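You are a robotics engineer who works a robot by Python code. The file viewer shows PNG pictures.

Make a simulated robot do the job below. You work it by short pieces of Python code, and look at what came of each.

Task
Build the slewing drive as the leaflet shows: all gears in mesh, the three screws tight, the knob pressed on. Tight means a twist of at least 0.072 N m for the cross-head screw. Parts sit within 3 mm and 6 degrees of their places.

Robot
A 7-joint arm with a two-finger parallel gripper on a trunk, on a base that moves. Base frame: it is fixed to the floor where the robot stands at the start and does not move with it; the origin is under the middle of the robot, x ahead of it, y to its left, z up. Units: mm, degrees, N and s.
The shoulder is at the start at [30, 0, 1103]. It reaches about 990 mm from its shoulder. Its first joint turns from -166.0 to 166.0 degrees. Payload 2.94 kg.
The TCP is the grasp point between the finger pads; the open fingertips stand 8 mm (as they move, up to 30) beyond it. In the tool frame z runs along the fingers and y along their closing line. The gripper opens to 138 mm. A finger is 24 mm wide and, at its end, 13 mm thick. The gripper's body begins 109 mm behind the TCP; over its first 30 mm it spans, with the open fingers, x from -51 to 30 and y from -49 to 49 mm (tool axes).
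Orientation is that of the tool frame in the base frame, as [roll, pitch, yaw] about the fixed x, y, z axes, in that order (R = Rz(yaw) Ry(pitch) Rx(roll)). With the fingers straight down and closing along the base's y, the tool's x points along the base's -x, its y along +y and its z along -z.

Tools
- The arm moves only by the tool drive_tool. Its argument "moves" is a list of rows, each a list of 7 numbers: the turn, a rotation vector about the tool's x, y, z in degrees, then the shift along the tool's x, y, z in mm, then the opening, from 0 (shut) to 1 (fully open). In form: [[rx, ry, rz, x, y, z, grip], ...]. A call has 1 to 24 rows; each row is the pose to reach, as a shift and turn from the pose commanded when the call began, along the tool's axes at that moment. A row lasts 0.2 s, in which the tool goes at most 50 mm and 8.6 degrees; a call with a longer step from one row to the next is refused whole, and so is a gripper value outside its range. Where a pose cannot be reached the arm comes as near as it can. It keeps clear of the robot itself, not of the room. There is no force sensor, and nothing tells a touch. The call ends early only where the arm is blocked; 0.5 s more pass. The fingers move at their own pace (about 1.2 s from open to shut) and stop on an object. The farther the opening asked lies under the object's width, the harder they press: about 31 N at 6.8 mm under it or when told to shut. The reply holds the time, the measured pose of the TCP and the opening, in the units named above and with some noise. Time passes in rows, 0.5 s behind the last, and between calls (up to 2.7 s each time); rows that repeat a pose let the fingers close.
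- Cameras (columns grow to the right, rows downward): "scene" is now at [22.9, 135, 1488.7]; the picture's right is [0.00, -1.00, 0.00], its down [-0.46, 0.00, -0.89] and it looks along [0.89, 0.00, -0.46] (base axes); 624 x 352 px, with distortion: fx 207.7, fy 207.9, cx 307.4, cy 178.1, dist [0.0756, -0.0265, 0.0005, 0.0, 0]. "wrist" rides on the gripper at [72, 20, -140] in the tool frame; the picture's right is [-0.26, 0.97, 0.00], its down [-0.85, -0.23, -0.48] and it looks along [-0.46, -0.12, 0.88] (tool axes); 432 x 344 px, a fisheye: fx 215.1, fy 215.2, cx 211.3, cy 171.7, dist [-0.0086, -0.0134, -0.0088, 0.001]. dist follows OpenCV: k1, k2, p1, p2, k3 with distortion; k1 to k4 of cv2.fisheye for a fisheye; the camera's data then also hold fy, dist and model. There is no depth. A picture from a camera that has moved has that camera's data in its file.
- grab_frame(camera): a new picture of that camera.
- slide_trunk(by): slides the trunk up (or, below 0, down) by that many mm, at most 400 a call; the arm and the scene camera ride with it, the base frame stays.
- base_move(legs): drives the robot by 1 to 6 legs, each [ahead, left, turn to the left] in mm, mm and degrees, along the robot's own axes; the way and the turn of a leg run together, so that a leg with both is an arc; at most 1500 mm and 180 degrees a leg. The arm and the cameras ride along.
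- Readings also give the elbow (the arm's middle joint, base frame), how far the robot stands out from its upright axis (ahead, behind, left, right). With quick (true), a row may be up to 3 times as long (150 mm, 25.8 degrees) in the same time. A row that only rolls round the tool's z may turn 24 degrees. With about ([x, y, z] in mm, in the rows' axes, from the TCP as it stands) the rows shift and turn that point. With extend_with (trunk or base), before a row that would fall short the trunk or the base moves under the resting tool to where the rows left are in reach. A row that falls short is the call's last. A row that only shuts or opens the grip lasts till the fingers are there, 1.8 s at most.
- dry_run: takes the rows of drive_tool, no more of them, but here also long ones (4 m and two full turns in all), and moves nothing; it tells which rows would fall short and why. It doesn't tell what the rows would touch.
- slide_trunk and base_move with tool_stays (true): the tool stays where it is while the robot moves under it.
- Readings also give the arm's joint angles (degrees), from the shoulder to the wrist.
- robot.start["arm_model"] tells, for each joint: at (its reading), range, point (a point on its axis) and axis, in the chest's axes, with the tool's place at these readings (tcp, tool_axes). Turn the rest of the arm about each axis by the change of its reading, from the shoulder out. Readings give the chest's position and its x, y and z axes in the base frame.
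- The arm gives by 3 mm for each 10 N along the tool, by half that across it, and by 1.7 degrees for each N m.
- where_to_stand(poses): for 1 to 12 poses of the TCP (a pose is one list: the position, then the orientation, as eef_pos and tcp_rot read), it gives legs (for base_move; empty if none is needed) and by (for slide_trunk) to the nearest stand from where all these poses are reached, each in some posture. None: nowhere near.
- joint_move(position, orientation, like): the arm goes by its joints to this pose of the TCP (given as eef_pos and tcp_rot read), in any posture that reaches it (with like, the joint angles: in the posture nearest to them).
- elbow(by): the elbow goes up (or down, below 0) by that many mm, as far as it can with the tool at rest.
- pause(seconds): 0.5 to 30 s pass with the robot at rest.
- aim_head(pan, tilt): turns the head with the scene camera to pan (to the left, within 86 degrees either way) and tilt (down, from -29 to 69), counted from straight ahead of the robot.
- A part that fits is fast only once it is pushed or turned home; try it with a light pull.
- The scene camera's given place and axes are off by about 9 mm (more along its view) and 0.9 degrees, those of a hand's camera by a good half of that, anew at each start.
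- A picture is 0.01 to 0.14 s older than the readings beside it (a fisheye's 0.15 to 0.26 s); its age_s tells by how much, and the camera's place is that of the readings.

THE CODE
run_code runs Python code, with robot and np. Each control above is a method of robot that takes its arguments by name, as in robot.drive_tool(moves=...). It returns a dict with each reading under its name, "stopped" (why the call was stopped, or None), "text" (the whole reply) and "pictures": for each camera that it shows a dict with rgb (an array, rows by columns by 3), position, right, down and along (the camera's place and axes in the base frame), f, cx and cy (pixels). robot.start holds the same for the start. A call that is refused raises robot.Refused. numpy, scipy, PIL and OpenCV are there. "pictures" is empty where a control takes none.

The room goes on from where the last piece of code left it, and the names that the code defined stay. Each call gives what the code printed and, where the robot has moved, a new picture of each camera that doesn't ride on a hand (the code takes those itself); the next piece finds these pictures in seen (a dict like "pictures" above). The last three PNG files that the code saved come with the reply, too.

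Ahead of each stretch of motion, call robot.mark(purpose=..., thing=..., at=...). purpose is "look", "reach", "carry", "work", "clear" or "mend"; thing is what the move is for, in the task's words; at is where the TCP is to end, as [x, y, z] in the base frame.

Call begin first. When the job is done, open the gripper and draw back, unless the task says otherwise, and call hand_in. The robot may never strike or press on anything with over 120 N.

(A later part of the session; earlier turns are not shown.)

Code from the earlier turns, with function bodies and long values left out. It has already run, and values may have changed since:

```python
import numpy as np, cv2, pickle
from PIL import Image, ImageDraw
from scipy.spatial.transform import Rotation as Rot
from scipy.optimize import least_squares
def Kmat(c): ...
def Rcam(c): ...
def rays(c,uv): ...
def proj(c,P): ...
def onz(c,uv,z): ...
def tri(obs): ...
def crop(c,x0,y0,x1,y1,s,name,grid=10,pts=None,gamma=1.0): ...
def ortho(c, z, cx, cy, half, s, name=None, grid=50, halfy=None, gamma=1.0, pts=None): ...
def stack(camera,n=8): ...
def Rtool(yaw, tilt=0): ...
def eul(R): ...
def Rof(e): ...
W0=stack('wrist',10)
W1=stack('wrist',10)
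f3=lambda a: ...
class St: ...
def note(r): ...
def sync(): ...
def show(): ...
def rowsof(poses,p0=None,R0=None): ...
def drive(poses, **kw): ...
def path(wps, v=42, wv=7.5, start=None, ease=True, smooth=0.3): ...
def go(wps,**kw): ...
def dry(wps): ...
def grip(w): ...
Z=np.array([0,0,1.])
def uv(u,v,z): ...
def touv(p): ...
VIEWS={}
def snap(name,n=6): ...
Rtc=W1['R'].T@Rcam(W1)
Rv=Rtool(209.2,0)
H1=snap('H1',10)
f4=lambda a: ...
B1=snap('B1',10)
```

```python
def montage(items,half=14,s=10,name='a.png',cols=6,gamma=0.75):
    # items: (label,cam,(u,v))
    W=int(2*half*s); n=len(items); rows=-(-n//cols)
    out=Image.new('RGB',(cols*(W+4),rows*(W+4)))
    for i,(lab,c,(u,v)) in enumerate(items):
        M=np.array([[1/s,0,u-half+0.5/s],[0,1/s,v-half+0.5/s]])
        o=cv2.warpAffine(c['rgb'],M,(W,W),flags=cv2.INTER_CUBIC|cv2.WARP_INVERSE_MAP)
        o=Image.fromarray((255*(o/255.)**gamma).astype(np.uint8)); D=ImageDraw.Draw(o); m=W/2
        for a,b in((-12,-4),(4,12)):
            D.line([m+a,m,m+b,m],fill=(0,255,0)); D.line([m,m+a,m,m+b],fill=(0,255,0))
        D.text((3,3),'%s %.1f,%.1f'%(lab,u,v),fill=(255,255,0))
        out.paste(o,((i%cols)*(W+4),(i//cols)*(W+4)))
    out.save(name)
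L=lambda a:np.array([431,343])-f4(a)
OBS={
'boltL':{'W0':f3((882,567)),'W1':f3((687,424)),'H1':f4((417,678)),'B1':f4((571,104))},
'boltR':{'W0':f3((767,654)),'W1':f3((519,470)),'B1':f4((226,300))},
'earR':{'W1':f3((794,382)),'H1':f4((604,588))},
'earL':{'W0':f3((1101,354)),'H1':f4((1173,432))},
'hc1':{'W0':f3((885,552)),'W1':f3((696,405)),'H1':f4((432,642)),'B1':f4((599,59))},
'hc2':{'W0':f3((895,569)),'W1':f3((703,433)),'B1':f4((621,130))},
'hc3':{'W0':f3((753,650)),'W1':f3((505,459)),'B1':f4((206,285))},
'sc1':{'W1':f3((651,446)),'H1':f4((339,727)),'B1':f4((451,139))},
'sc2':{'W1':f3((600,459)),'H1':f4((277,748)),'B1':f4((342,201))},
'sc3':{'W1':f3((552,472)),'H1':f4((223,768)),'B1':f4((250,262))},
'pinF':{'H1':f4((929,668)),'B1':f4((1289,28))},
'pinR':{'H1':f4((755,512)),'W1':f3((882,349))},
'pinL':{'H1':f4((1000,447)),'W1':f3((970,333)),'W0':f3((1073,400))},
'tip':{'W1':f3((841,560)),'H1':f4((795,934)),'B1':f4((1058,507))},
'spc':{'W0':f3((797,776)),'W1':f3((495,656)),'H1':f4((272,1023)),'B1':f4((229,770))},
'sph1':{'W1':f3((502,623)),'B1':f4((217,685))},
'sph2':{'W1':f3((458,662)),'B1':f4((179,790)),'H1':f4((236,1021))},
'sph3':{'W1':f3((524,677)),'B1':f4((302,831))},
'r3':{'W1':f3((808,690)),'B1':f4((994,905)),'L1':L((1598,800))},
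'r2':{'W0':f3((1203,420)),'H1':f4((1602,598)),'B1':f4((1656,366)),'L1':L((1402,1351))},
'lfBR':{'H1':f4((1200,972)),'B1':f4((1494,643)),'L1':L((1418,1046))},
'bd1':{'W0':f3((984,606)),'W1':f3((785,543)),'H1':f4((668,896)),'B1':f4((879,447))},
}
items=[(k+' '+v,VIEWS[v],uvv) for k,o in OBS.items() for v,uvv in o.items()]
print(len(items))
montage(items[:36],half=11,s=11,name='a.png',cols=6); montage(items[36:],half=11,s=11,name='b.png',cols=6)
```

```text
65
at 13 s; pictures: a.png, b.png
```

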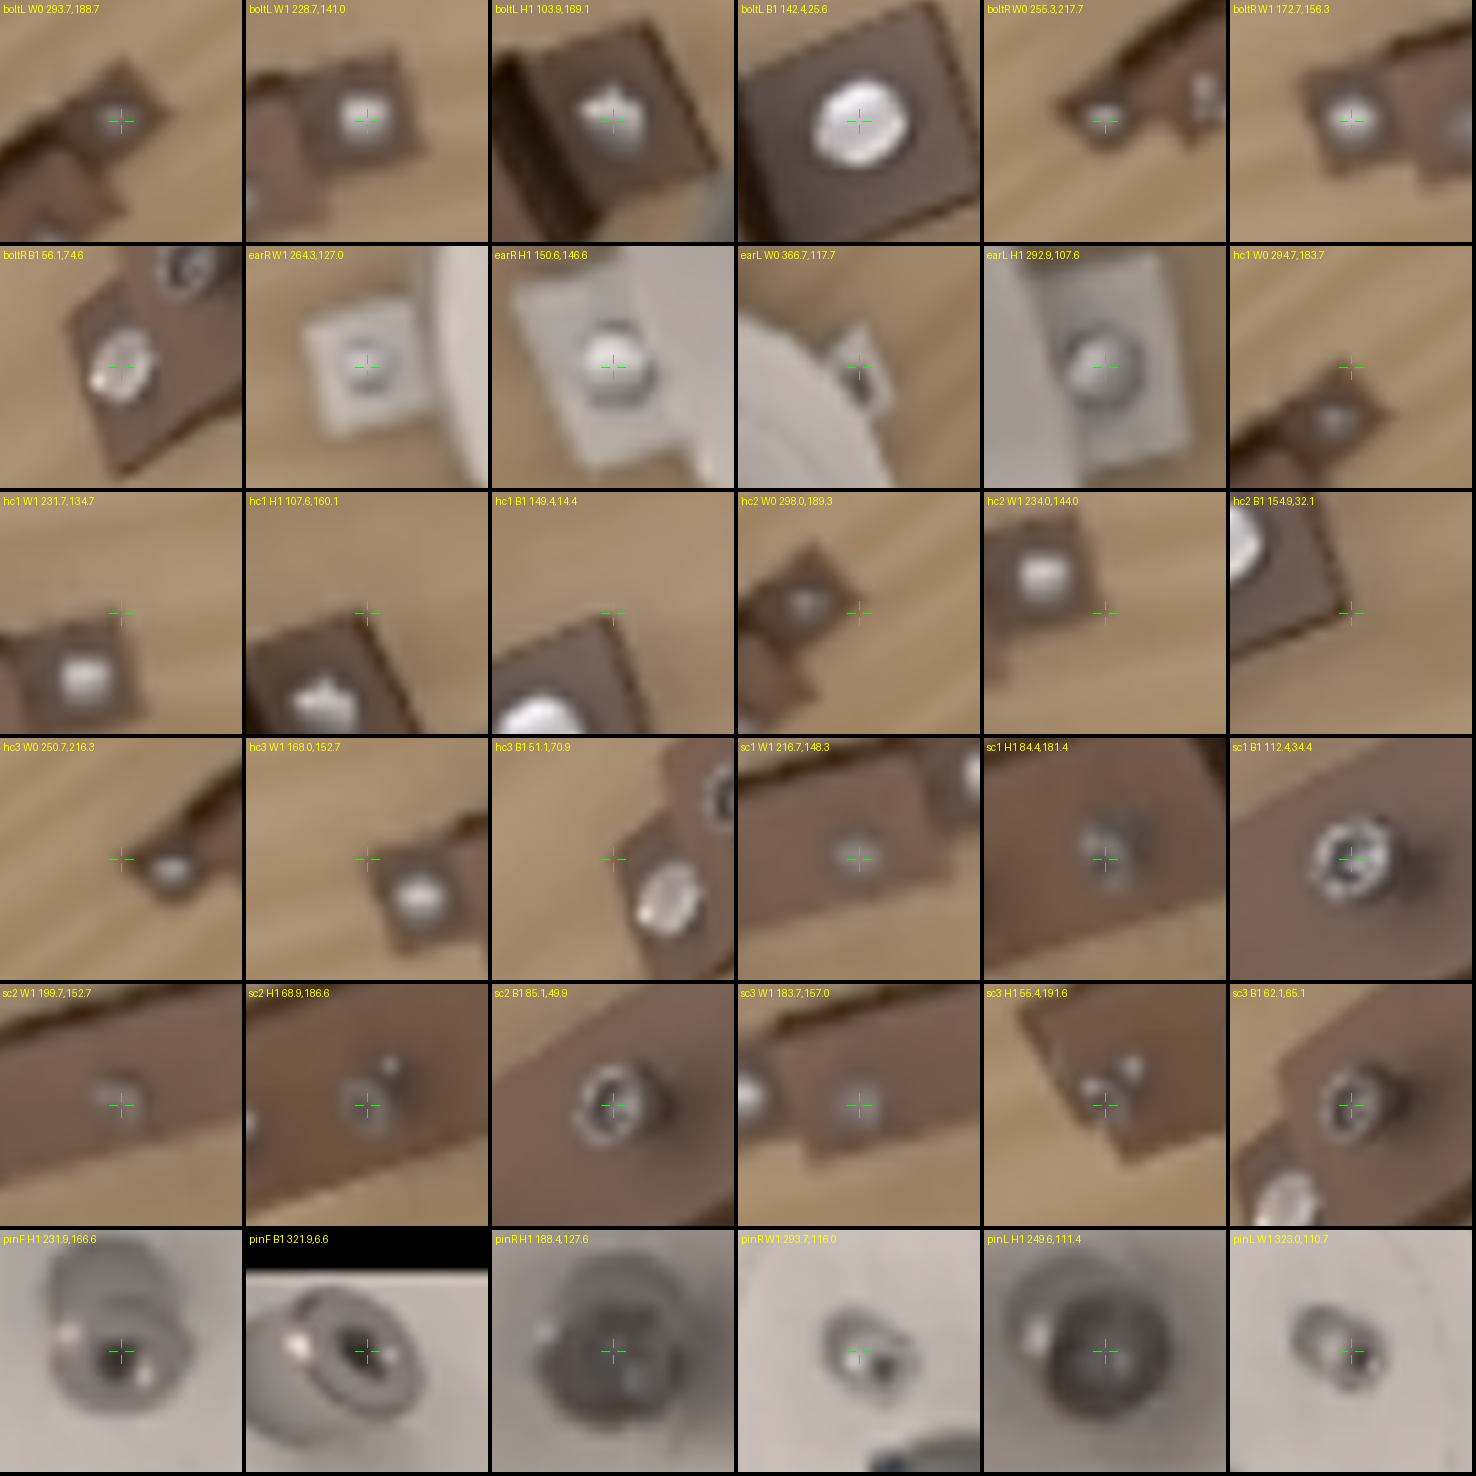

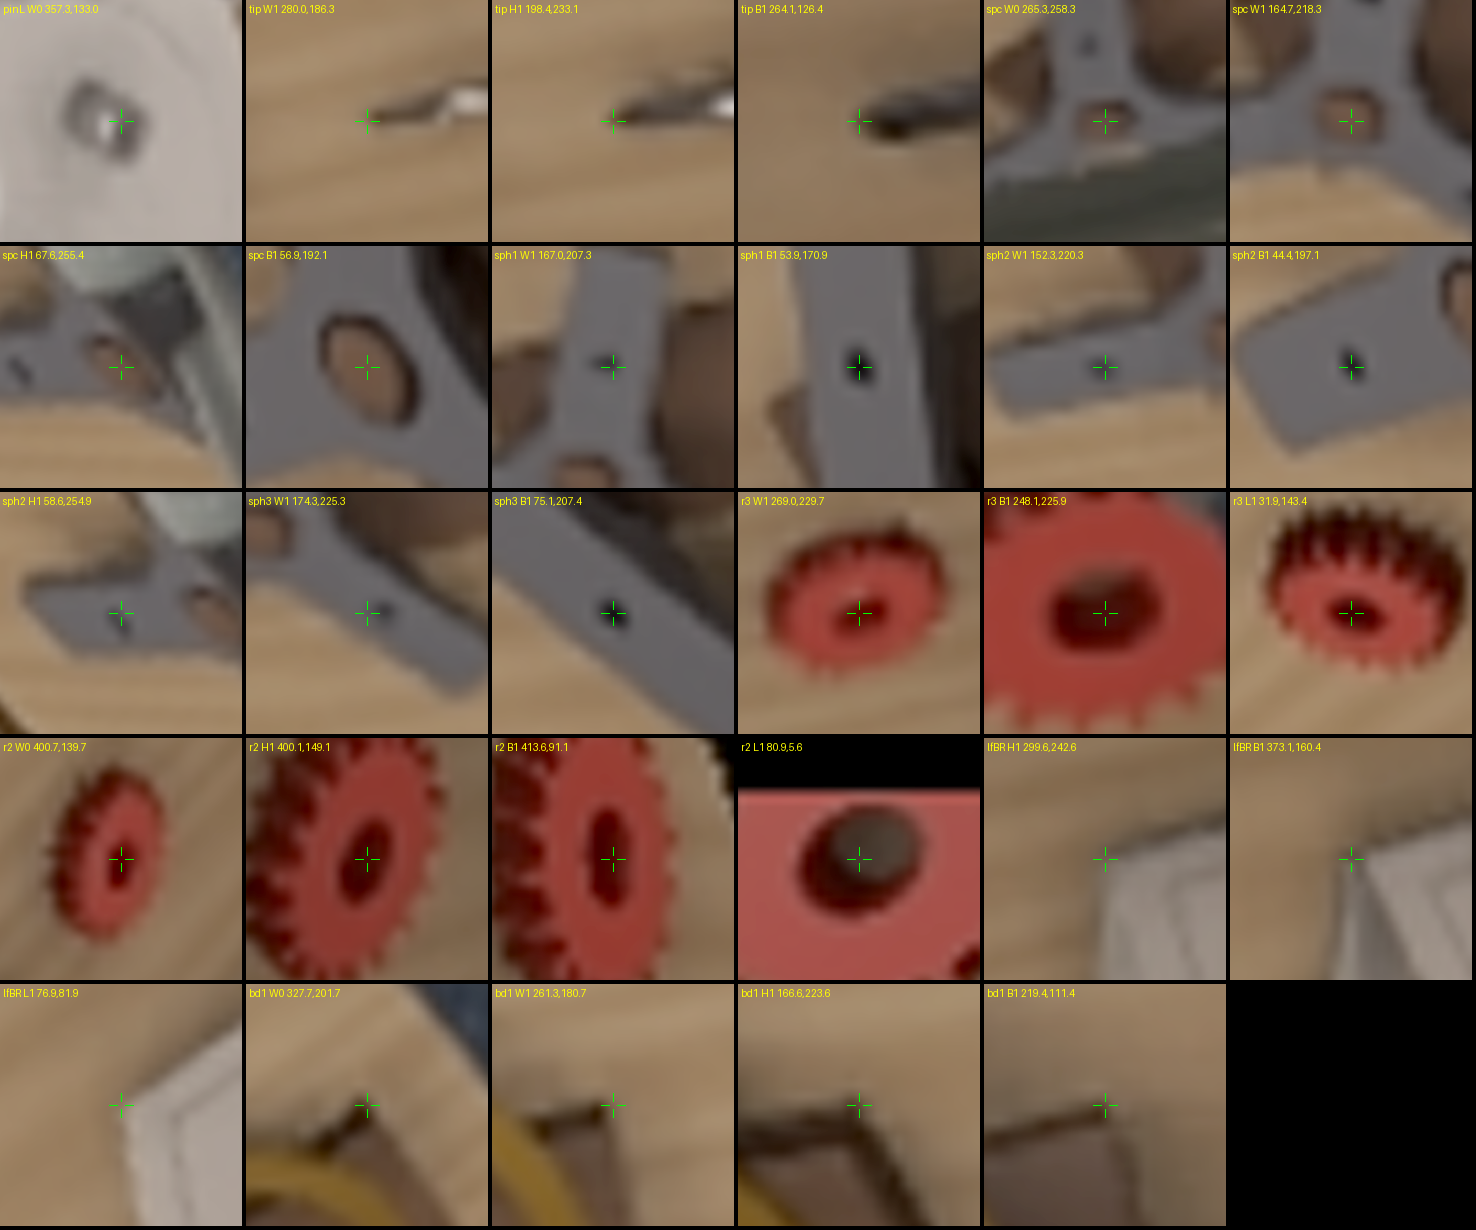

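```python
T0=np.array([72,20,-140.])
def camfix(c,m,dv=None):
    # m: mount correction in camera axes (dt, drotvec deg); dv: view correction in base axes
    R=Rcam(c); o=dict(c); p=c['position']+R@m[:3]; R=R@Rot.from_rotvec(np.radians(m[3:6])).as_matrix()
    if dv is not None:
        p=p+dv[:3]; R=Rot.from_rotvec(np.radians(dv[3:6])).as_matrix()@R
    o['position']=p; o['right'],o['down'],o['along']=R.T; return o
RtcM=Rot.from_matrix([c['R'].T@Rcam(c) for c in VIEWS.values()]).mean().as_matrix()
print(RtcM.T, np.mean([c['R'].T@(c['position']-c['p']) for c in VIEWS.values()],0))
for k,c in VIEWS.items(): print(k,c['R'].T@(c['position']-c['p']), np.degrees(Rot.from_matrix(RtcM.T@c['R'].T@Rcam(c)).as_rotvec()), 'vs cmd',(c['cR'].T@(c['position']-c['cp']),np.degrees(Rot.from_matrix(RtcM.T@c['cR'].T@Rcam(c)).as_rotvec())) if 'cp' in c else '')
def camfrom(c,p,R):
    o=dict(c); o['position']=p+R@T0; o['right'],o['down'],o['along']=(R@RtcM).T; return o
def BA(OBS,mode='given',sp=0.5,sr=0.1,verbose=True):
    names=list(OBS); vs=sorted({v for o in OBS.values() for v in o})
    base={v:(VIEWS[v] if mode=='given' else camfrom(VIEWS[v],VIEWS[v]['p'],VIEWS[v]['R'])) for v in vs}
    P0=np.array([tri([(base[v],u) for v,u in OBS[n].items()])[0] for n in names])
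    def res(x):
        m=x[:6]; dv=x[6:6+6*len(vs)].reshape(-1,6); P=x[6+6*len(vs):].reshape(-1,3); out=[]
        for j,v in enumerate(vs):
            c=camfix(base[v],m,dv[j]); idx=[i for i,n in enumerate(names) if v in OBS[n]]
            out.append(((proj(c,P[idx])-np.array([OBS[names[i]][v] for i in idx]))/0.35).ravel())
        out+= [(dv/np.array([sp]*3+[sr]*3)).ravel(), m/np.array([5,5,5,.6,.6,.6])]
        return np.concatenate(out)
    x0=np.r_[np.zeros(6+6*len(vs)),P0.ravel()]
    S=least_squares(res,x0,loss='soft_l1',f_scale=2)
    C=np.linalg.inv(S.jac.T@S.jac); sd=np.sqrt(np.diag(C))
    m=S.x[:6]; dv=S.x[6:6+6*len(vs)].reshape(-1,6); P=S.x[6+6*len(vs):].reshape(-1,3)
    print(mode,'cost',round(S.cost,1),'n',len(S.fun)-len(x0),'mount',m,'+-',sd[:6])
    if verbose:
        for v,d in zip(vs,dv): print('  ',v,d)
        for i,n in enumerate(names): print('  ',n,P[i],touv(P[i]),sd[6+6*len(vs)+3*i:][:3],[np.round(proj(camfix(base[v],m,dv[vs.index(v)]),P[i])[0]-u,1).tolist() for v,u in OBS[n].items()])
    return m,dict(zip(vs,dv)),dict(zip(names,P))
OBS['sph3']['W1']=OBS['sph3']['W1']+[1,0]; OBS['spc'].pop('H1'); OBS['lfBR']['B1']=OBS['lfBR']['B1']+[.8,0]; OBS.pop('earL')
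OBS['pinR']['W1']=OBS['pinR']['W1']+[1.5,1.0]; OBS['pinF']['B1']=OBS['pinF']['B1']+[-.7,.2]
m,dv,PT=BA(OBS,'given'); m2,_,_=BA(OBS,'eef',verbose=False)
def toolcam(m): return camfix(camfrom(W1,np.zeros(3),np.eye(3)),m)
def ony(c,uv,y):
    d=rays(c,uv)[0]; return c['position']+d*(y-c['position'][1])/d[1]
tc=toolcam(m); print(tc['position'])
for u,y in(((294.9,125.5),69.1),((298,153.5),69.1),((125.5,169.75),-69.1),((136.9,192.25),-69.1),((190.2,142.4),-14.2),((197.9,166.4),-14.2),((223.4,134.5),14.2)): print(u,ony(tc,u,y))
```

```text
[[-0.26  0.97  0.  ]
 [-0.85 -0.23 -0.48]
 [-0.46 -0.13  0.88]] [  72.92   21.   -139.09]
W1 [  73.5    20.12 -139.69] [ 0.11 -0.04  0.04] vs cmd 
W0 [  73.74   20.41 -138.86] [-0.07  0.05 -0.11] vs cmd 
L1 [  73.81   21.23 -138.45] [-0.08  0.04  0.04] vs cmd (array([  73.46,   20.31, -139.12]), array([ 0.2 , -0.02, -0.08]))
H1 [  71.34   21.12 -140.  ] [-0.   -0.11 -0.02] vs cmd (array([  72.58,   20.17, -139.7 ]), array([ 0.15,  0.09, -0.03]))
B1 [  72.2    22.13 -138.46] [0.03 0.06 0.05] vs cmd (array([  72.12,   20.38, -139.7 ]), array([ 0.44,  0.15, -0.13]))
given cost 511.4 n 61 mount [-1.16  6.21 -1.3  -0.11  0.53  0.56] +- [3.01 2.39 2.26 0.18 0.17 0.19]
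   B1 [-0.16 -0.87  0.14 -0.15  0.08  0.01]
   H1 [ 0.03  0.08 -0.15  0.04 -0.05 -0.09]
   L1 [-0.23  0.25  0.12  0.   -0.03  0.05]
   W0 [-0.05  0.06 -0.06  0.02  0.05  0.03]
   W1 [ 0.43  0.29 -0.05  0.07 -0.06 -0.01]
   boltL [553.27 -45.56 786.25] [ 460.74 -309.68  786.25] [2.48 2.94 2.82] [[0.0, 0.2], [-0.1, -0.1], [0.2, 0.0], [-0.0, -0.1]]
   boltR [ 618.17 -157.59  783.9 ] [ 462.73 -439.14  783.9 ] [2.66 3.19 3.05] [[0.1, -0.0], [-0.2, 0.1], [0.1, -0.1]]
   earR [503.6   21.02 786.85] [ 449.86 -227.34  786.85] [2.53 2.86 3.16] [[0.0, 0.2], [-0.0, -0.1]]
   hc1 [538.88 -41.64 783.76] [ 450.09 -299.24  783.76] [2.47 2.92 2.81] [[-0.2, -0.3], [0.3, 0.2], [-0.5, -0.0], [0.2, 0.1]]
   hc2 [559.06 -31.06 782.14] [ 472.87 -299.85  782.14] [2.48 2.94 2.98] [[0.4, -0.9], [0.0, 0.2], [-0.3, 0.1]]
   hc3 [ 613.19 -169.85  781.38] [ 452.4  -447.42  781.38] [2.68 3.22 3.1 ] [[-0.1, 0.5], [-0.3, 0.3], [0.3, -0.3]]
   sc1 [567.72 -69.07 807.2 ] [ 461.88 -337.26  807.2 ] [2.49 2.97 2.82] [[-0.0, -0.1], [0.2, 0.1], [-0.1, -0.0]]
   sc2 [ 585.81 -100.6   806.03] [ 462.29 -373.61  806.03] [2.53 3.04 2.89] [[0.3, -0.0], [0.2, -0.2], [-0.3, 0.1]]
   sc3 [ 603.76 -131.71  806.16] [ 462.78 -409.52  806.16] [2.57 3.1  2.96] [[0.2, 0.2], [0.3, -0.3], [-0.3, 0.0]]
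   pinF [489.21 120.93 826.21] [ 486.04 -133.11  826.21] [2.42 2.74 2.67] [[-0.0, -0.0], [0.0, 0.0]]
   pinR [457.55  64.94 821.92] [ 431.09 -166.53  821.92] [2.45 2.77 3.17] [[-0.0, -0.1], [0.0, 0.1]]
   pinL [425.03 122.84 820.6 ] [ 430.95 -100.12  820.6 ] [2.45 2.74 3.32] [[0.2, -0.3], [-0.1, 0.3], [-0.3, 0.6]]
   tip [634.68 111.58 788.63] [ 608.46 -212.23  788.63] [2.53 2.92 2.99] [[0.1, -0.1], [-0.2, -0.1], [0.1, 0.1]]
   spc [ 787.48 -151.26  800.9 ] [ 613.62 -516.22  800.9 ] [3.13 3.46 3.31] [[-0.1, -0.0], [0.2, -0.4], [-0.1, 0.2]]
   sph1 [ 749.28 -149.74  801.9 ] [ 581.01 -496.25  801.9 ] [2.98 3.4  3.33] [[0.1, -0.2], [-0.0, 0.1]]
   sph2 [ 807.89 -184.69  798.67] [ 615.12 -555.36  798.67] [3.32 3.57 3.52] [[-0.3, 0.1], [0.2, -0.3], [0.0, 0.5]]
   sph3 [ 809.39 -120.84  797.36] [ 647.58 -500.35  797.36] [3.33 3.47 3.52] [[0.0, -0.1], [-0.0, 0.1]]
   r3 [775.26 138.87 792.54] [ 744.49 -256.99  792.54] [2.9  2.95 3.94] [[0.3, -0.1], [-0.2, -0.2], [0.2, 0.4]]
   r2 [491.58 335.02 795.27] [592.56  52.63 795.27] [2.46 2.57 2.99] [[0.3, -0.1], [-47.2, 38.1], [0.4, -0.4], [0.1, -0.6]]
   lfBR [629.28 302.88 785.54] [697.07 -42.61 785.54] [2.61 2.69 3.09] [[0.6, -0.1], [-0.4, -0.0], [-0.1, 0.2]]
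   bd1 [631.99  58.74 784.31] [ 580.33 -257.05  784.31] [2.52 2.93 2.97] [[-0.1, -0.3], [-0.4, -0.2], [-0.1, 0.3], [0.2, -0.0]]
eef cost 509.9 n 61 mount [-0.34  4.28 -2.65 -0.22  0.33  0.42] +- [2.95 2.33 2.28 0.18 0.16 0.18]
[  67.62   17.62 -144.1 ]
(294.9, 125.5) [10.29 69.1   5.11]
(298, 153.5) [-13.71  69.1    5.04]
(125.5, 169.75) [ 10.91 -69.1    3.25]
(136.9, 192.25) [-11.98 -69.1    3.48]
(190.2, 142.4) [ 11.28 -14.2   22.6 ]
(197.9, 166.4) [-10.92 -14.2   20.71]
(223.4, 134.5) [14.57 14.2  10.74]
at 13 s; pictures: none, as the robot has not moved
```

```python
OBS['r1']={'H1':OBS['r2'].pop('H1'),'W0':f3((1246,321)),'W1':f3((1182,407))}
crop(H1,285,115,335,180,22,'a.png',grid=5,gamma=0.6); crop(H1,100,160,150,225,22,'b.png',grid=5,gamma=0.6)
m,dv,PT=BA(OBS,'given',verbose=False); print(dv); m2,dv2,_=BA(OBS,'eef',verbose=False); print(dv2)
crop(B1,165,125,245,190,18,'c.png',grid=5,gamma=0.6)
```

```text
given cost 25.4 n 62 mount [-0.52  4.89 -1.23 -0.18  0.51  0.47] +- [2.92 2.21 2.16 0.17 0.16 0.18]
{'B1': array([ 0.07, -0.49,  0.05, -0.14,  0.03, -0.03]), 'H1': array([-0.3 ,  0.12, -0.08,  0.05, -0.02,  0.  ]), 'L1': array([-0.11,  0.06,  0.06, -0.02, -0.02,  0.04]), 'W0': array([-0.03,  0.03, -0.11,  0.02,  0.05, -0.03]), 'W1': array([ 0.37,  0.24,  0.07,  0.09, -0.06,  0.  ])}
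eef cost 23.5 n 62 mount [ 0.13  2.93 -2.53 -0.29  0.31  0.34] +- [2.85 2.16 2.19 0.17 0.15 0.18]
{'B1': array([-0.22, -0.02, -0.22, -0.03,  0.09, -0.05]), 'H1': array([ 0.34,  0.01,  0.09,  0.  , -0.17, -0.01]), 'L1': array([-0.1 ,  0.05,  0.05, -0.02, -0.01,  0.04]), 'W0': array([-0.01,  0.06, -0.04,  0.01,  0.  ,  0.02]), 'W1': array([ 0.  , -0.1 ,  0.11,  0.02,  0.04, -0.02])}
at 13 s; pictures: a.png, b.png, c.png
```

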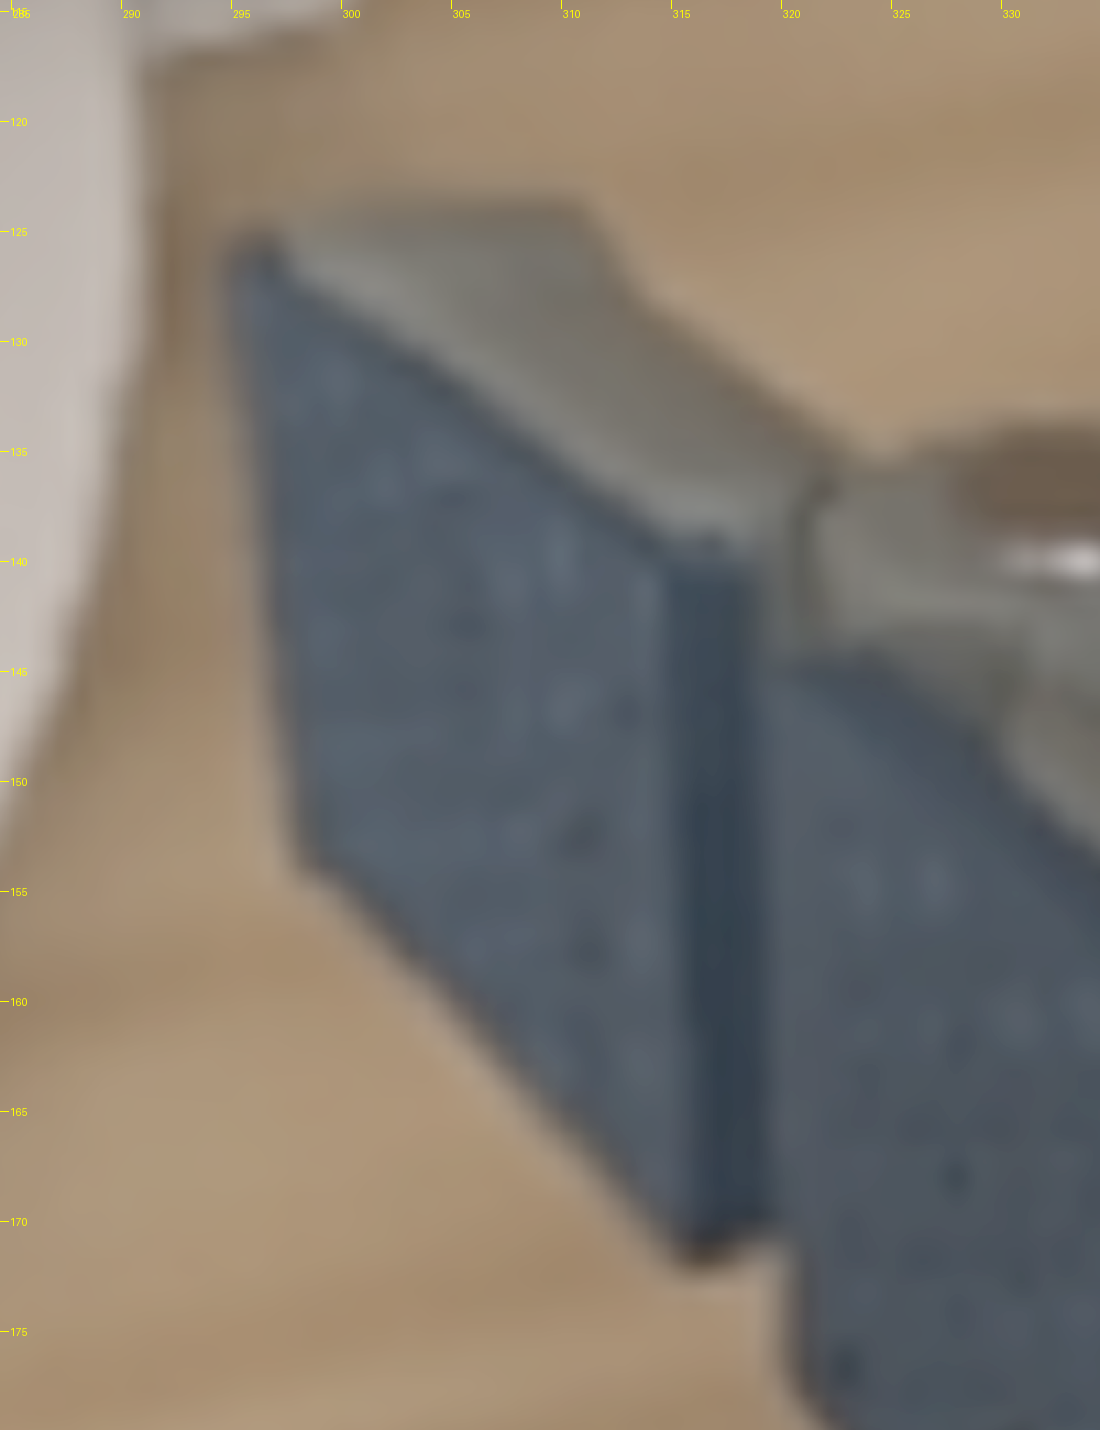

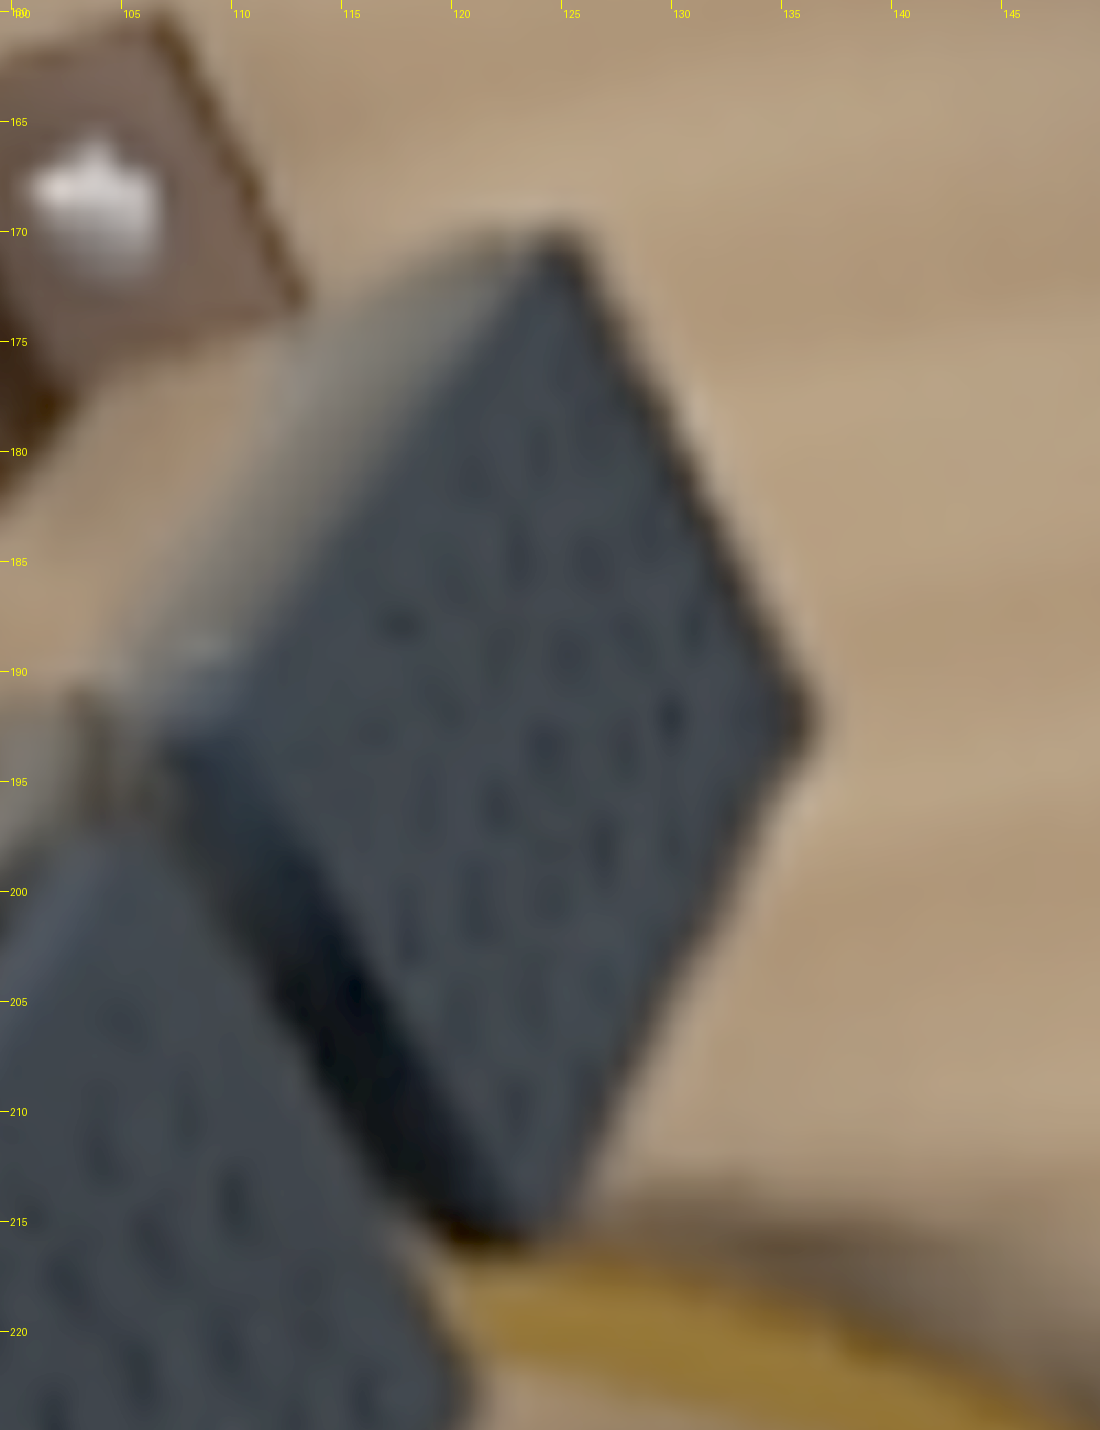

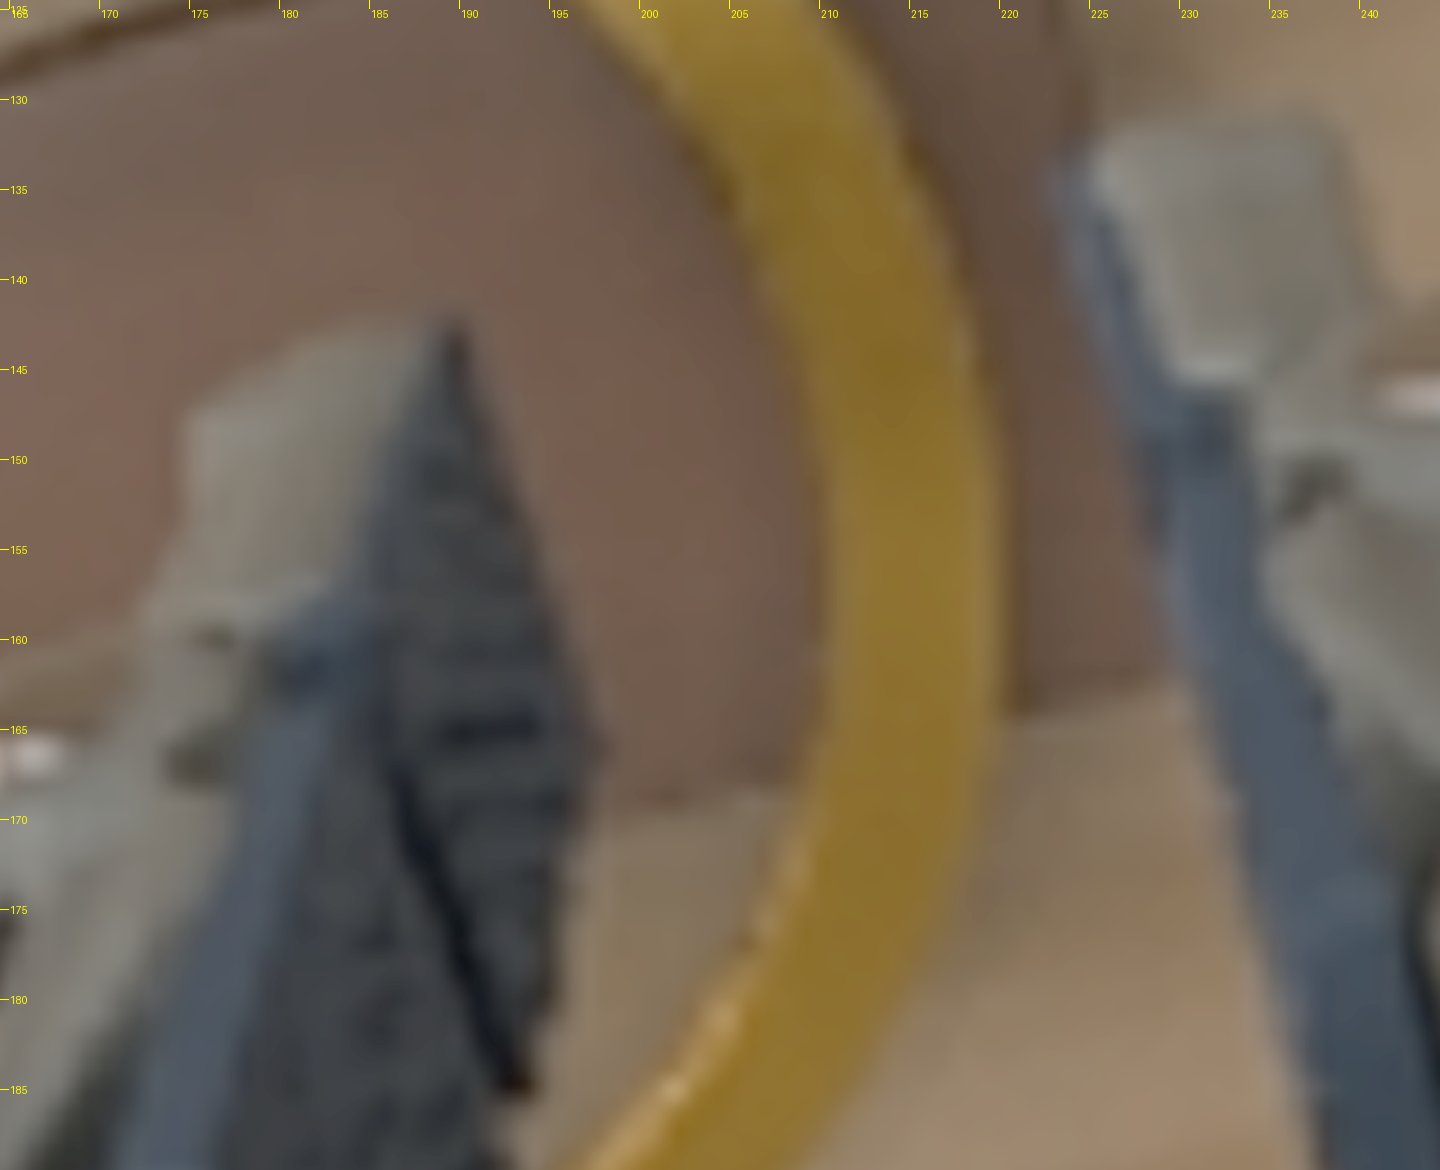

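```python
FING={138.2:[(1,1,0,294.6,125.0),(1,-1,0,297.9,154.0),(1,1,1,314.8,140.0),(1,-1,1,315.4,172.0),(-1,1,0,125.3,169.7),(-1,-1,0,136.9,192.3),(-1,1,1,110.5,192.0),(-1,-1,1,124.0,216.5)],
 28.4:[(-1,1,0,189.9,142.0),(-1,-1,0,197.9,166.3),(-1,1,1,184.3,159.5),(-1,-1,1,194.0,185.0),(1,1,0,222.8,133.8),(1,1,1,228.3,149)]}
def BA(OBS,mode='eef',sp=0.4,sr=0.08,verbose=True):
    names=list(OBS); vs=sorted({v for o in OBS.values() for v in o}); ws=list(FING); nf=2+len(ws)
    base={v:(VIEWS[v] if mode=='given' else camfrom(VIEWS[v],VIEWS[v]['p'],VIEWS[v]['R'])) for v in vs}
    P0=np.array([tri([(base[v],u) for v,u in OBS[n].items()])[0] for n in names])
    def fres(m,f):
        tc=toolcam(m); out=[]
        for j,w in enumerate(ws):
            a=np.array(FING[w]); P=np.c_[a[:,1]*f[0],a[:,0]*w/2,f[2+j]-a[:,2]*f[1]]
            out.append(proj(tc,P)-a[:,3:])
        return out
    def res(x):
        m=x[:6]; dv=x[6:6+6*len(vs)].reshape(-1,6); P=x[6+6*len(vs):-nf].reshape(-1,3); f=x[-nf:]; out=[]
        for j,v in enumerate(vs):
            c=camfix(base[v],m,dv[j]); idx=[i for i,n in enumerate(names) if v in OBS[n]]
            out.append(((proj(c,P[idx])-np.array([OBS[names[i]][v] for i in idx]))/0.3).ravel())
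        out+= [(dv/np.array([sp]*3+[sr]*3)).ravel(), m/np.array([5,5,5,.6,.6,.6])]+[(r/0.5).ravel() for r in fres(m,f)]+[[(f[2]-8)/1.0]]
        return np.concatenate(out)
    x0=np.r_[np.zeros(6+6*len(vs)),P0.ravel(),12,28,8,[28]*(len(ws)-1)]
    S=least_squares(res,x0,loss='soft_l1',f_scale=2)
    C=np.linalg.inv(S.jac.T@S.jac); sd=np.sqrt(np.diag(C))
    m=S.x[:6]; dv=S.x[6:6+6*len(vs)].reshape(-1,6); P=S.x[6+6*len(vs):-nf].reshape(-1,3); f=S.x[-nf:]
    print(mode,'cost',round(S.cost,1),'n',len(S.fun)-len(x0),'mount',m,'+-',sd[:6],'cam',toolcam(m)['position'],'fing',f,sd[-nf:])
    if verbose:
        print([r.round(1).tolist() for r in fres(m,f)])
        for v,d in zip(vs,dv): print('  ',v,d)
        for i,n in enumerate(names): print('  ',n,P[i],touv(P[i]),sd[6+6*len(vs)+3*i:][:3],[np.round(proj(camfix(base[v],m,dv[vs.index(v)]),P[i])[0]-u,1).tolist() for v,u in OBS[n].items()])
    return m,dict(zip(vs,dv)),dict(zip(names,P))
BA(OBS,'given',verbose=False); MNT,DV,PT=BA(OBS,'eef')
```

```text
given cost 63.5 n 87 mount [-0.78  4.44  1.5  -0.07  0.51  0.61] +- [0.4  0.57 0.89 0.12 0.12 0.08] cam [  67.75   18.04 -140.79] fing [11.41 33.1   6.84 26.65] [0.14 0.45 0.99 1.15]
eef cost 62.6 n 87 mount [-0.42  4.24  1.6  -0.12  0.4   0.57] +- [0.38 0.57 0.89 0.12 0.11 0.08] cam [  67.78   18.42 -140.61] fing [11.41 33.05  6.92 26.75] [0.14 0.45 0.98 1.14]
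[[[0.5, 0.1], [0.2, -1.9], [-1.1, 0.7], [-0.2, 0.1], [-0.2, -0.2], [-0.5, -0.2], [-0.5, -0.1], [0.6, 0.2]], [[-0.1, 0.4], [-0.0, -0.4], [1.7, -0.2], [1.8, 1.2], [0.2, -0.2], [-2.5, -0.1]]]
   B1 [-0.08 -0.17 -0.33 -0.03  0.05 -0.05]
   H1 [ 0.32  0.15  0.29  0.03 -0.26  0.  ]
   L1 [-0.23 -0.01 -0.08 -0.01  0.04  0.  ]
   W0 [-0.05  0.23 -0.06  0.05  0.02  0.07]
   W1 [ 0.06 -0.21  0.17 -0.01 -0.01 -0.03]
   boltL [554.25 -46.23 783.66] [ 461.27 -310.75  783.66] [0.65 0.54 1.32] [[0.1, 0.1], [-0.2, -0.1], [0.2, 0.1], [-0.0, -0.1]]
   boltR [ 618.97 -158.27  781.76] [ 463.1  -440.13  781.76] [0.82 0.78 1.5 ] [[0.2, 0.0], [-0.3, 0.1], [0.1, -0.1]]
   earR [504.49  20.39 783.97] [ 450.33 -228.32  783.97] [0.84 0.57 1.86] [[0.0, 0.1], [-0.0, -0.1]]
   hc1 [539.85 -42.3  781.14] [ 450.61 -300.3   781.14] [0.65 0.55 1.34] [[-0.2, -0.4], [0.2, 0.1], [-0.5, 0.1], [0.2, 0.1]]
   hc2 [560.08 -31.72 779.56] [ 473.43 -300.93  779.56] [0.67 0.58 1.59] [[0.5, -1.0], [-0.0, 0.1], [-0.2, 0.1]]
   hc3 [ 613.99 -170.53  779.25] [ 452.77 -448.4   779.25] [0.87 0.8  1.58] [[0.0, 0.5], [-0.4, 0.2], [0.4, -0.3]]
   sc1 [568.62 -69.71 804.73] [ 462.35 -338.26  804.73] [0.63 0.57 1.33] [[-0.1, -0.1], [0.2, 0.1], [-0.0, -0.1]]
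   sc2 [ 586.67 -101.19  803.75] [ 462.75 -374.54  803.75] [0.68 0.65 1.37] [[0.2, -0.0], [0.1, -0.1], [-0.2, 0.1]]
   sc3 [ 604.55 -132.22  804.08] [ 463.22 -410.36  804.08] [0.72 0.73 1.43] [[0.2, 0.2], [0.3, -0.3], [-0.3, 0.0]]
   pinF [490.08 120.68 822.74] [ 486.68 -133.75  822.74] [0.57 0.5  1.3 ] [[0.1, 0.1], [-0.1, -0.1]]
   pinR [458.28  64.34 818.8 ] [ 431.43 -167.41  818.8 ] [0.69 0.5  1.92] [[0.0, 0.0], [-0.0, -0.1]]
   pinL [425.63 121.95 818.41] [ 431.04 -101.2   818.41] [0.62 0.73 2.01] [[0.1, -0.1], [0.1, 0.1], [-0.3, 0.2]]
   tip [636.15 111.13 785.43] [ 609.52 -213.34  785.43] [0.77 0.67 1.59] [[0.1, 0.0], [-0.3, -0.2], [0.1, 0.1]]
   spc [ 788.11 -152.17  799.01] [ 613.72 -517.32  799.01] [1.35 0.91 1.73] [[0.0, 0.1], [0.1, -0.4], [-0.0, 0.2]]
   sph1 [ 749.59 -150.18  800.57] [ 581.06 -496.79  800.57] [1.28 1.04 1.82] [[0.0, -0.2], [-0.0, 0.1]]
   sph2 [ 807.89 -184.9   797.63] [ 615.02 -555.54  797.63] [1.67 1.22 1.93] [[-0.2, 0.1], [0.2, -0.3], [-0.1, 0.4]]
   sph3 [ 809.43 -121.39  796.26] [ 647.35 -500.86  796.26] [1.71 1.06 2.02] [[0.0, -0.1], [-0.0, 0.0]]
   r3 [775.77 137.44 791.33] [ 744.24 -258.49  791.33] [1.24 0.87 1.74] [[0.3, 0.1], [-0.1, -0.2], [0.1, 0.2]]
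   r2 [494.68 333.54 792.19] [594.54  49.82 792.19] [0.76 0.72 1.46] [[0.1, 0.2], [-0.1, 0.1], [-0.1, -0.1]]
   lfBR [630.7  301.81 783.6 ] [697.79 -44.24 783.6 ] [0.84 0.82 1.38] [[0.2, 0.3], [-0.2, -0.0], [-0.1, -0.2]]
   bd1 [633.34  58.07 781.33] [ 581.19 -258.29  781.33] [0.74 0.57 1.54] [[-0.0, -0.4], [-0.5, -0.1], [-0.2, 0.3], [0.2, 0.0]]
   r1 [398.68 412.23 791.2 ] [549.13 165.35 791.2 ] [0.92 4.37 3.45] [[-0.2, 0.0], [-0.1, 0.0], [0.4, -0.0]]
at 13 s; pictures: none, as the robot has not moved
```

```python
from scipy.ndimage import map_coordinates, gaussian_filter1d
def cam(v,useDV=True):
    c=VIEWS[v] if isinstance(v,str) else v
    return camfix(camfrom(c,c['p'],c['R']),MNT,DV.get(v) if (useDV and isinstance(v,str)) else None)
def circ(C,r,a,N=None):
    a=np.radians(np.asarray(a,float)); e1=np.array([1.,0,0]); e2=np.array([0,1.,0])
    if N is not None:
        N=N/np.linalg.norm(N); e1=e1-N*(e1@N); e1/=np.linalg.norm(e1); e2=np.cross(N,e1)
    return np.asarray(C,float)+r*(np.cos(a)[:,None]*e1+np.sin(a)[:,None]*e2)
def edges(c,F,P,Pout,rng=3,sign=0,thr=0):
    # F: scalar image; P: 3D points on the edge; Pout: the same points moved outward; sign: +1 rising outward
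    p=proj(c,P); t=np.gradient(p,axis=0); n=np.stack([t[:,1],-t[:,0]],1); n/=np.linalg.norm(n,axis=1)[:,None]
    n*=np.sign(((proj(c,Pout)-p)*n).sum(1))[:,None]
    s=np.arange(-rng-1,rng+1.01,0.1); q=p[:,None,:]+s[None,:,None]*n[:,None,:]
    v=map_coordinates(F,[q[...,1],q[...,0]],order=3,mode='nearest'); g=gaussian_filter1d(v,4,axis=1,order=1)*10
    g=np.abs(g) if sign==0 else g*sign
    g[:,:10]=-1e9; g[:,-10:]=-1e9; i=g.argmax(1); gm=g.max(1)
    ok=(i>10)&(i<len(s)-11)&(gm>thr)&(p[:,0]>2)&(p[:,0]<F.shape[1]-3)&(p[:,1]>2)&(p[:,1]<F.shape[0]-3)
    return p+s[i][:,None]*n,ok,gm
def circ_edges(c,F,C,r,a,N=None,**kw):
    e,ok,g=edges(c,F,circ(C,r,a,N),circ(C,r+1,a,N),**kw); return e[ok]
def onplane(c,uv,C,N):
    d=rays(c,uv); t=((np.asarray(C)-c['position'])@N)/(d@N); return c['position']+d*t[:,None]
def cres(c,e,C,r,N=Z):
    N=N/np.linalg.norm(N); P=onplane(c,e,C,N); D=P-C; d=np.linalg.norm(D,axis=1)
    # residual in pixels
    Q=C+D/d[:,None]*r; T=np.cross(N,D/d[:,None]); q=proj(c,Q); t=proj(c,Q+T*0.1)-q; t/=np.linalg.norm(t,axis=1)[:,None]
    return (e-q)[:,0]*t[:,1]-(e-q)[:,1]*t[:,0]
def chan(c,kind):
    I=c['rgb'].astype(float); R,G,B=I[...,0],I[...,1],I[...,2]
    return {'gray':I.mean(2),'blue':B,'red':R-G,'yellow':(R+G)/2-B*1.6,'teal':G-R,'R':R,'G':G}[kind]
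def fitc(c,e,C,r,fixr=False):
    S=least_squares(lambda x:cres(c,e,np.r_[x[:2],C[2]],r if fixr else x[2]),np.r_[C[:2],r],loss='cauchy',f_scale=0.3)
    return np.r_[S.x[:2],C[2]],(r if fixr else S.x[2]),np.median(np.abs(S.fun))
def overlay(c,curves,box,s,name,gamma=0.75,dots=None):
    o=crop(c,*box,s,None,grid=10,gamma=gamma); D=ImageDraw.Draw(o)
    for k,P in enumerate(curves):
        col=[(0,255,0),(0,255,255),(255,0,255),(255,255,0)][k%4]
        for u,v in proj(c,P):
            X=(u-box[0]+.5)*s; Y=(v-box[1]+.5)*s; D.ellipse([X-1,Y-1,X+1,Y+1],fill=col)
    if dots is not None:
        for u,v in dots:
            X=(u-box[0]+.5)*s; Y=(v-box[1]+.5)*s; D.ellipse([X-1,Y-1,X+1,Y+1],fill=(255,0,0))
    if name: o.save(name)
    return o
A=np.arange(0,360,2.)
for z in (790,793,796,799):
    out=[]
    for v in('B1','H1','W1'):
        c=cam(v); C=onz(cam('B1'),[(159,152)],z)[0]; F=chan(c,'yellow')
        C=np.array([688,-3.,z]); ro=73
        for it in range(3):
            e=circ_edges(c,F,C,ro,A,rng=4 if it==0 else 2,sign=-1,thr=3); C,ro,q=fitc(c,e,C,ro)
        ri=ro-11; Ci=C.copy()
        for it in range(2):
            e=circ_edges(c,F,Ci,ri,A,rng=2,sign=1,thr=3); Ci,ri,q2=fitc(c,e,Ci,ri)
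        print(z,v,C,round(ro,2),round(q,2),Ci,round(ri,2),round(q2,2))
for z in (800,803,806,809):
    for v in('B1','H1','W1','W0'):
        c=cam(v); F=chan(c,'blue'); C=np.array([458,102.,z]); ro=80
        for it in range(3):
            e=circ_edges(c,F,C,ro,A,rng=5 if it==0 else 2,sign=-1,thr=6); C,ro,q=fitc(c,e,C,ro)
        print(z,v,C,round(ro,2),round(q,2))
```

```text
790 B1 [696.55  -2.74 790.  ] 72.52 0.69 [701.01  -1.07 790.  ] 63.18 0.38
790 H1 [703.35  -6.82 790.  ] 80.23 0.4 [705.22  -6.56 790.  ] 68.83 0.32
790 W1 [702.88  -0.03 790.  ] 74.8 0.2 [702.59  -0.07 790.  ] 62.87 0.3
793 B1 [699.87  -0.61 793.  ] 73.78 0.28 [701.56   0.34 793.  ] 62.34 0.2
793 H1 [699.47  -5.92 793.  ] 79.26 0.4 [701.33  -5.64 793.  ] 67.99 0.31
793 W1 [700.81  -0.91 793.  ] 74.27 0.2 [700.51  -0.95 793.  ] 62.43 0.3
796 B1 [699.06   0.   796.  ] 73.36 0.34 [700.07   0.82 796.  ] 61.53 0.24
796 H1 [696.55  -0.69 796.  ] 74.8 0.11 [695.61   1.56 796.  ] 61.06 0.31
796 W1 [698.74  -1.79 796.  ] 73.74 0.2 [698.45  -1.79 796.  ] 62.0 0.3
799 B1 [698.97   0.78 799.  ] 71.56 0.23 [698.53   1.27 799.  ] 60.67 0.21
799 H1 [692.68   0.18 799.  ] 73.87 0.11 [691.78   2.41 799.  ] 60.29 0.32
799 W1 [696.66  -2.65 799.  ] 73.21 0.2 [696.38  -2.69 799.  ] 61.54 0.3
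800 B1 [456.52 102.06 800.  ] 82.83 0.1
800 H1 [458.79 101.8  800.  ] 82.85 0.1
800 W1 [458.67 102.59 800.  ] 82.39 0.1
800 W0 [460.76 102.74 800.  ] 83.07 0.1
803 B1 [458.33 101.13 803.  ] 81.69 0.1
803 H1 [457.91 101.39 803.  ] 81.79 0.1
803 W1 [458.31 100.96 803.  ] 81.81 0.1
803 W0 [459.06 100.73 803.  ] 82.49 0.11
806 B1 [460.17 100.21 806.  ] 80.52 0.11
806 H1 [457.03 100.98 806.  ] 80.73 0.11
806 W1 [457.93  99.33 806.  ] 81.21 0.11
806 W0 [457.34  98.7  806.  ] 81.91 0.1
809 B1 [461.97  99.28 809.  ] 79.39 0.1
809 H1 [456.14 100.57 809.  ] 79.68 0.1
809 W1 [457.57  97.7  809.  ] 80.63 0.11
809 W0 [455.63  96.69 809.  ] 81.31 0.1
at 13 s; pictures: none, as the robot has not moved
```

```python
def hue(c):
    I=c['rgb'].astype(float)+3; R,G,B=I[...,0],I[...,1],I[...,2]
    return 100*(G-B)/(R+G+B)
c=cam('B1'); F=hue(c)
Image.fromarray(np.clip(F*6,0,255).astype(np.uint8)).resize((1296,1032)).save('h.png')
for z in (791,793,795,797):
    for v in('B1','H1','W1'):
        c=cam(v); F=hue(c)
        C=np.array([699-(z-795)*(0.5 if v=='B1' else 1.),-.5,z]); ro=73.5
        for it in range(3):
            e=circ_edges(c,F,C,ro,A,rng=2.5,sign=-1,thr=2); C,ro,q=fitc(c,e,C,ro)
        ri=ro-11; Ci=C.copy()
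        for it in range(2):
            e=circ_edges(c,F,Ci,ri,A,rng=2,sign=1,thr=2); Ci,ri,q2=fitc(c,e,Ci,ri)
        print(z,v,C,round(ro,2),round(q,2),Ci,round(ri,2),round(q2,2))
crop(VIEWS['H1'],100,210,190,280,16,'a.png',gamma=0.6)
crop(VIEWS['B1'],200,0,370,60,9,'b.png',gamma=1)
```

```text
791 B1 [701.43  -1.11 791.  ] 75.22 0.22 [702.18   0.7  791.  ] 63.21 0.3
791 H1 [702.07  -1.93 791.  ] 75.92 0.15 [702.48   0.56 791.  ] 62.29 0.39
791 W1 [701.68  -0.36 791.  ] 74.44 0.2 [701.72  -1.   791.  ] 62.29 0.31
793 B1 [700.42  -0.8  793.  ] 74.55 0.22 [701.29   0.01 793.  ] 61.72 0.18
793 H1 [699.51  -1.29 793.  ] 75.26 0.18 [699.96   1.09 793.  ] 61.83 0.36
793 W1 [700.31  -0.95 793.  ] 74.07 0.2 [700.33  -1.6  793.  ] 61.98 0.31
795 B1 [699.41  -0.48 795.  ] 73.88 0.21 [700.3    0.35 795.  ] 61.2 0.2
795 H1 [696.96  -0.74 795.  ] 74.67 0.19 [697.37   1.7  795.  ] 61.26 0.39
795 W1 [698.92  -1.55 795.  ] 73.73 0.2 [698.94  -2.16 795.  ] 61.7 0.31
797 B1 [698.4   -0.15 797.  ] 73.21 0.21 [699.28   0.66 797.  ] 60.65 0.19
797 H1 [694.39  -0.16 797.  ] 74.05 0.18 [694.82   2.28 797.  ] 60.76 0.35
797 W1 [697.53  -2.1  797.  ] 73.4 0.2 [697.58  -2.74 797.  ] 61.41 0.31
at 13 s; pictures: h.png, a.png, b.png
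```

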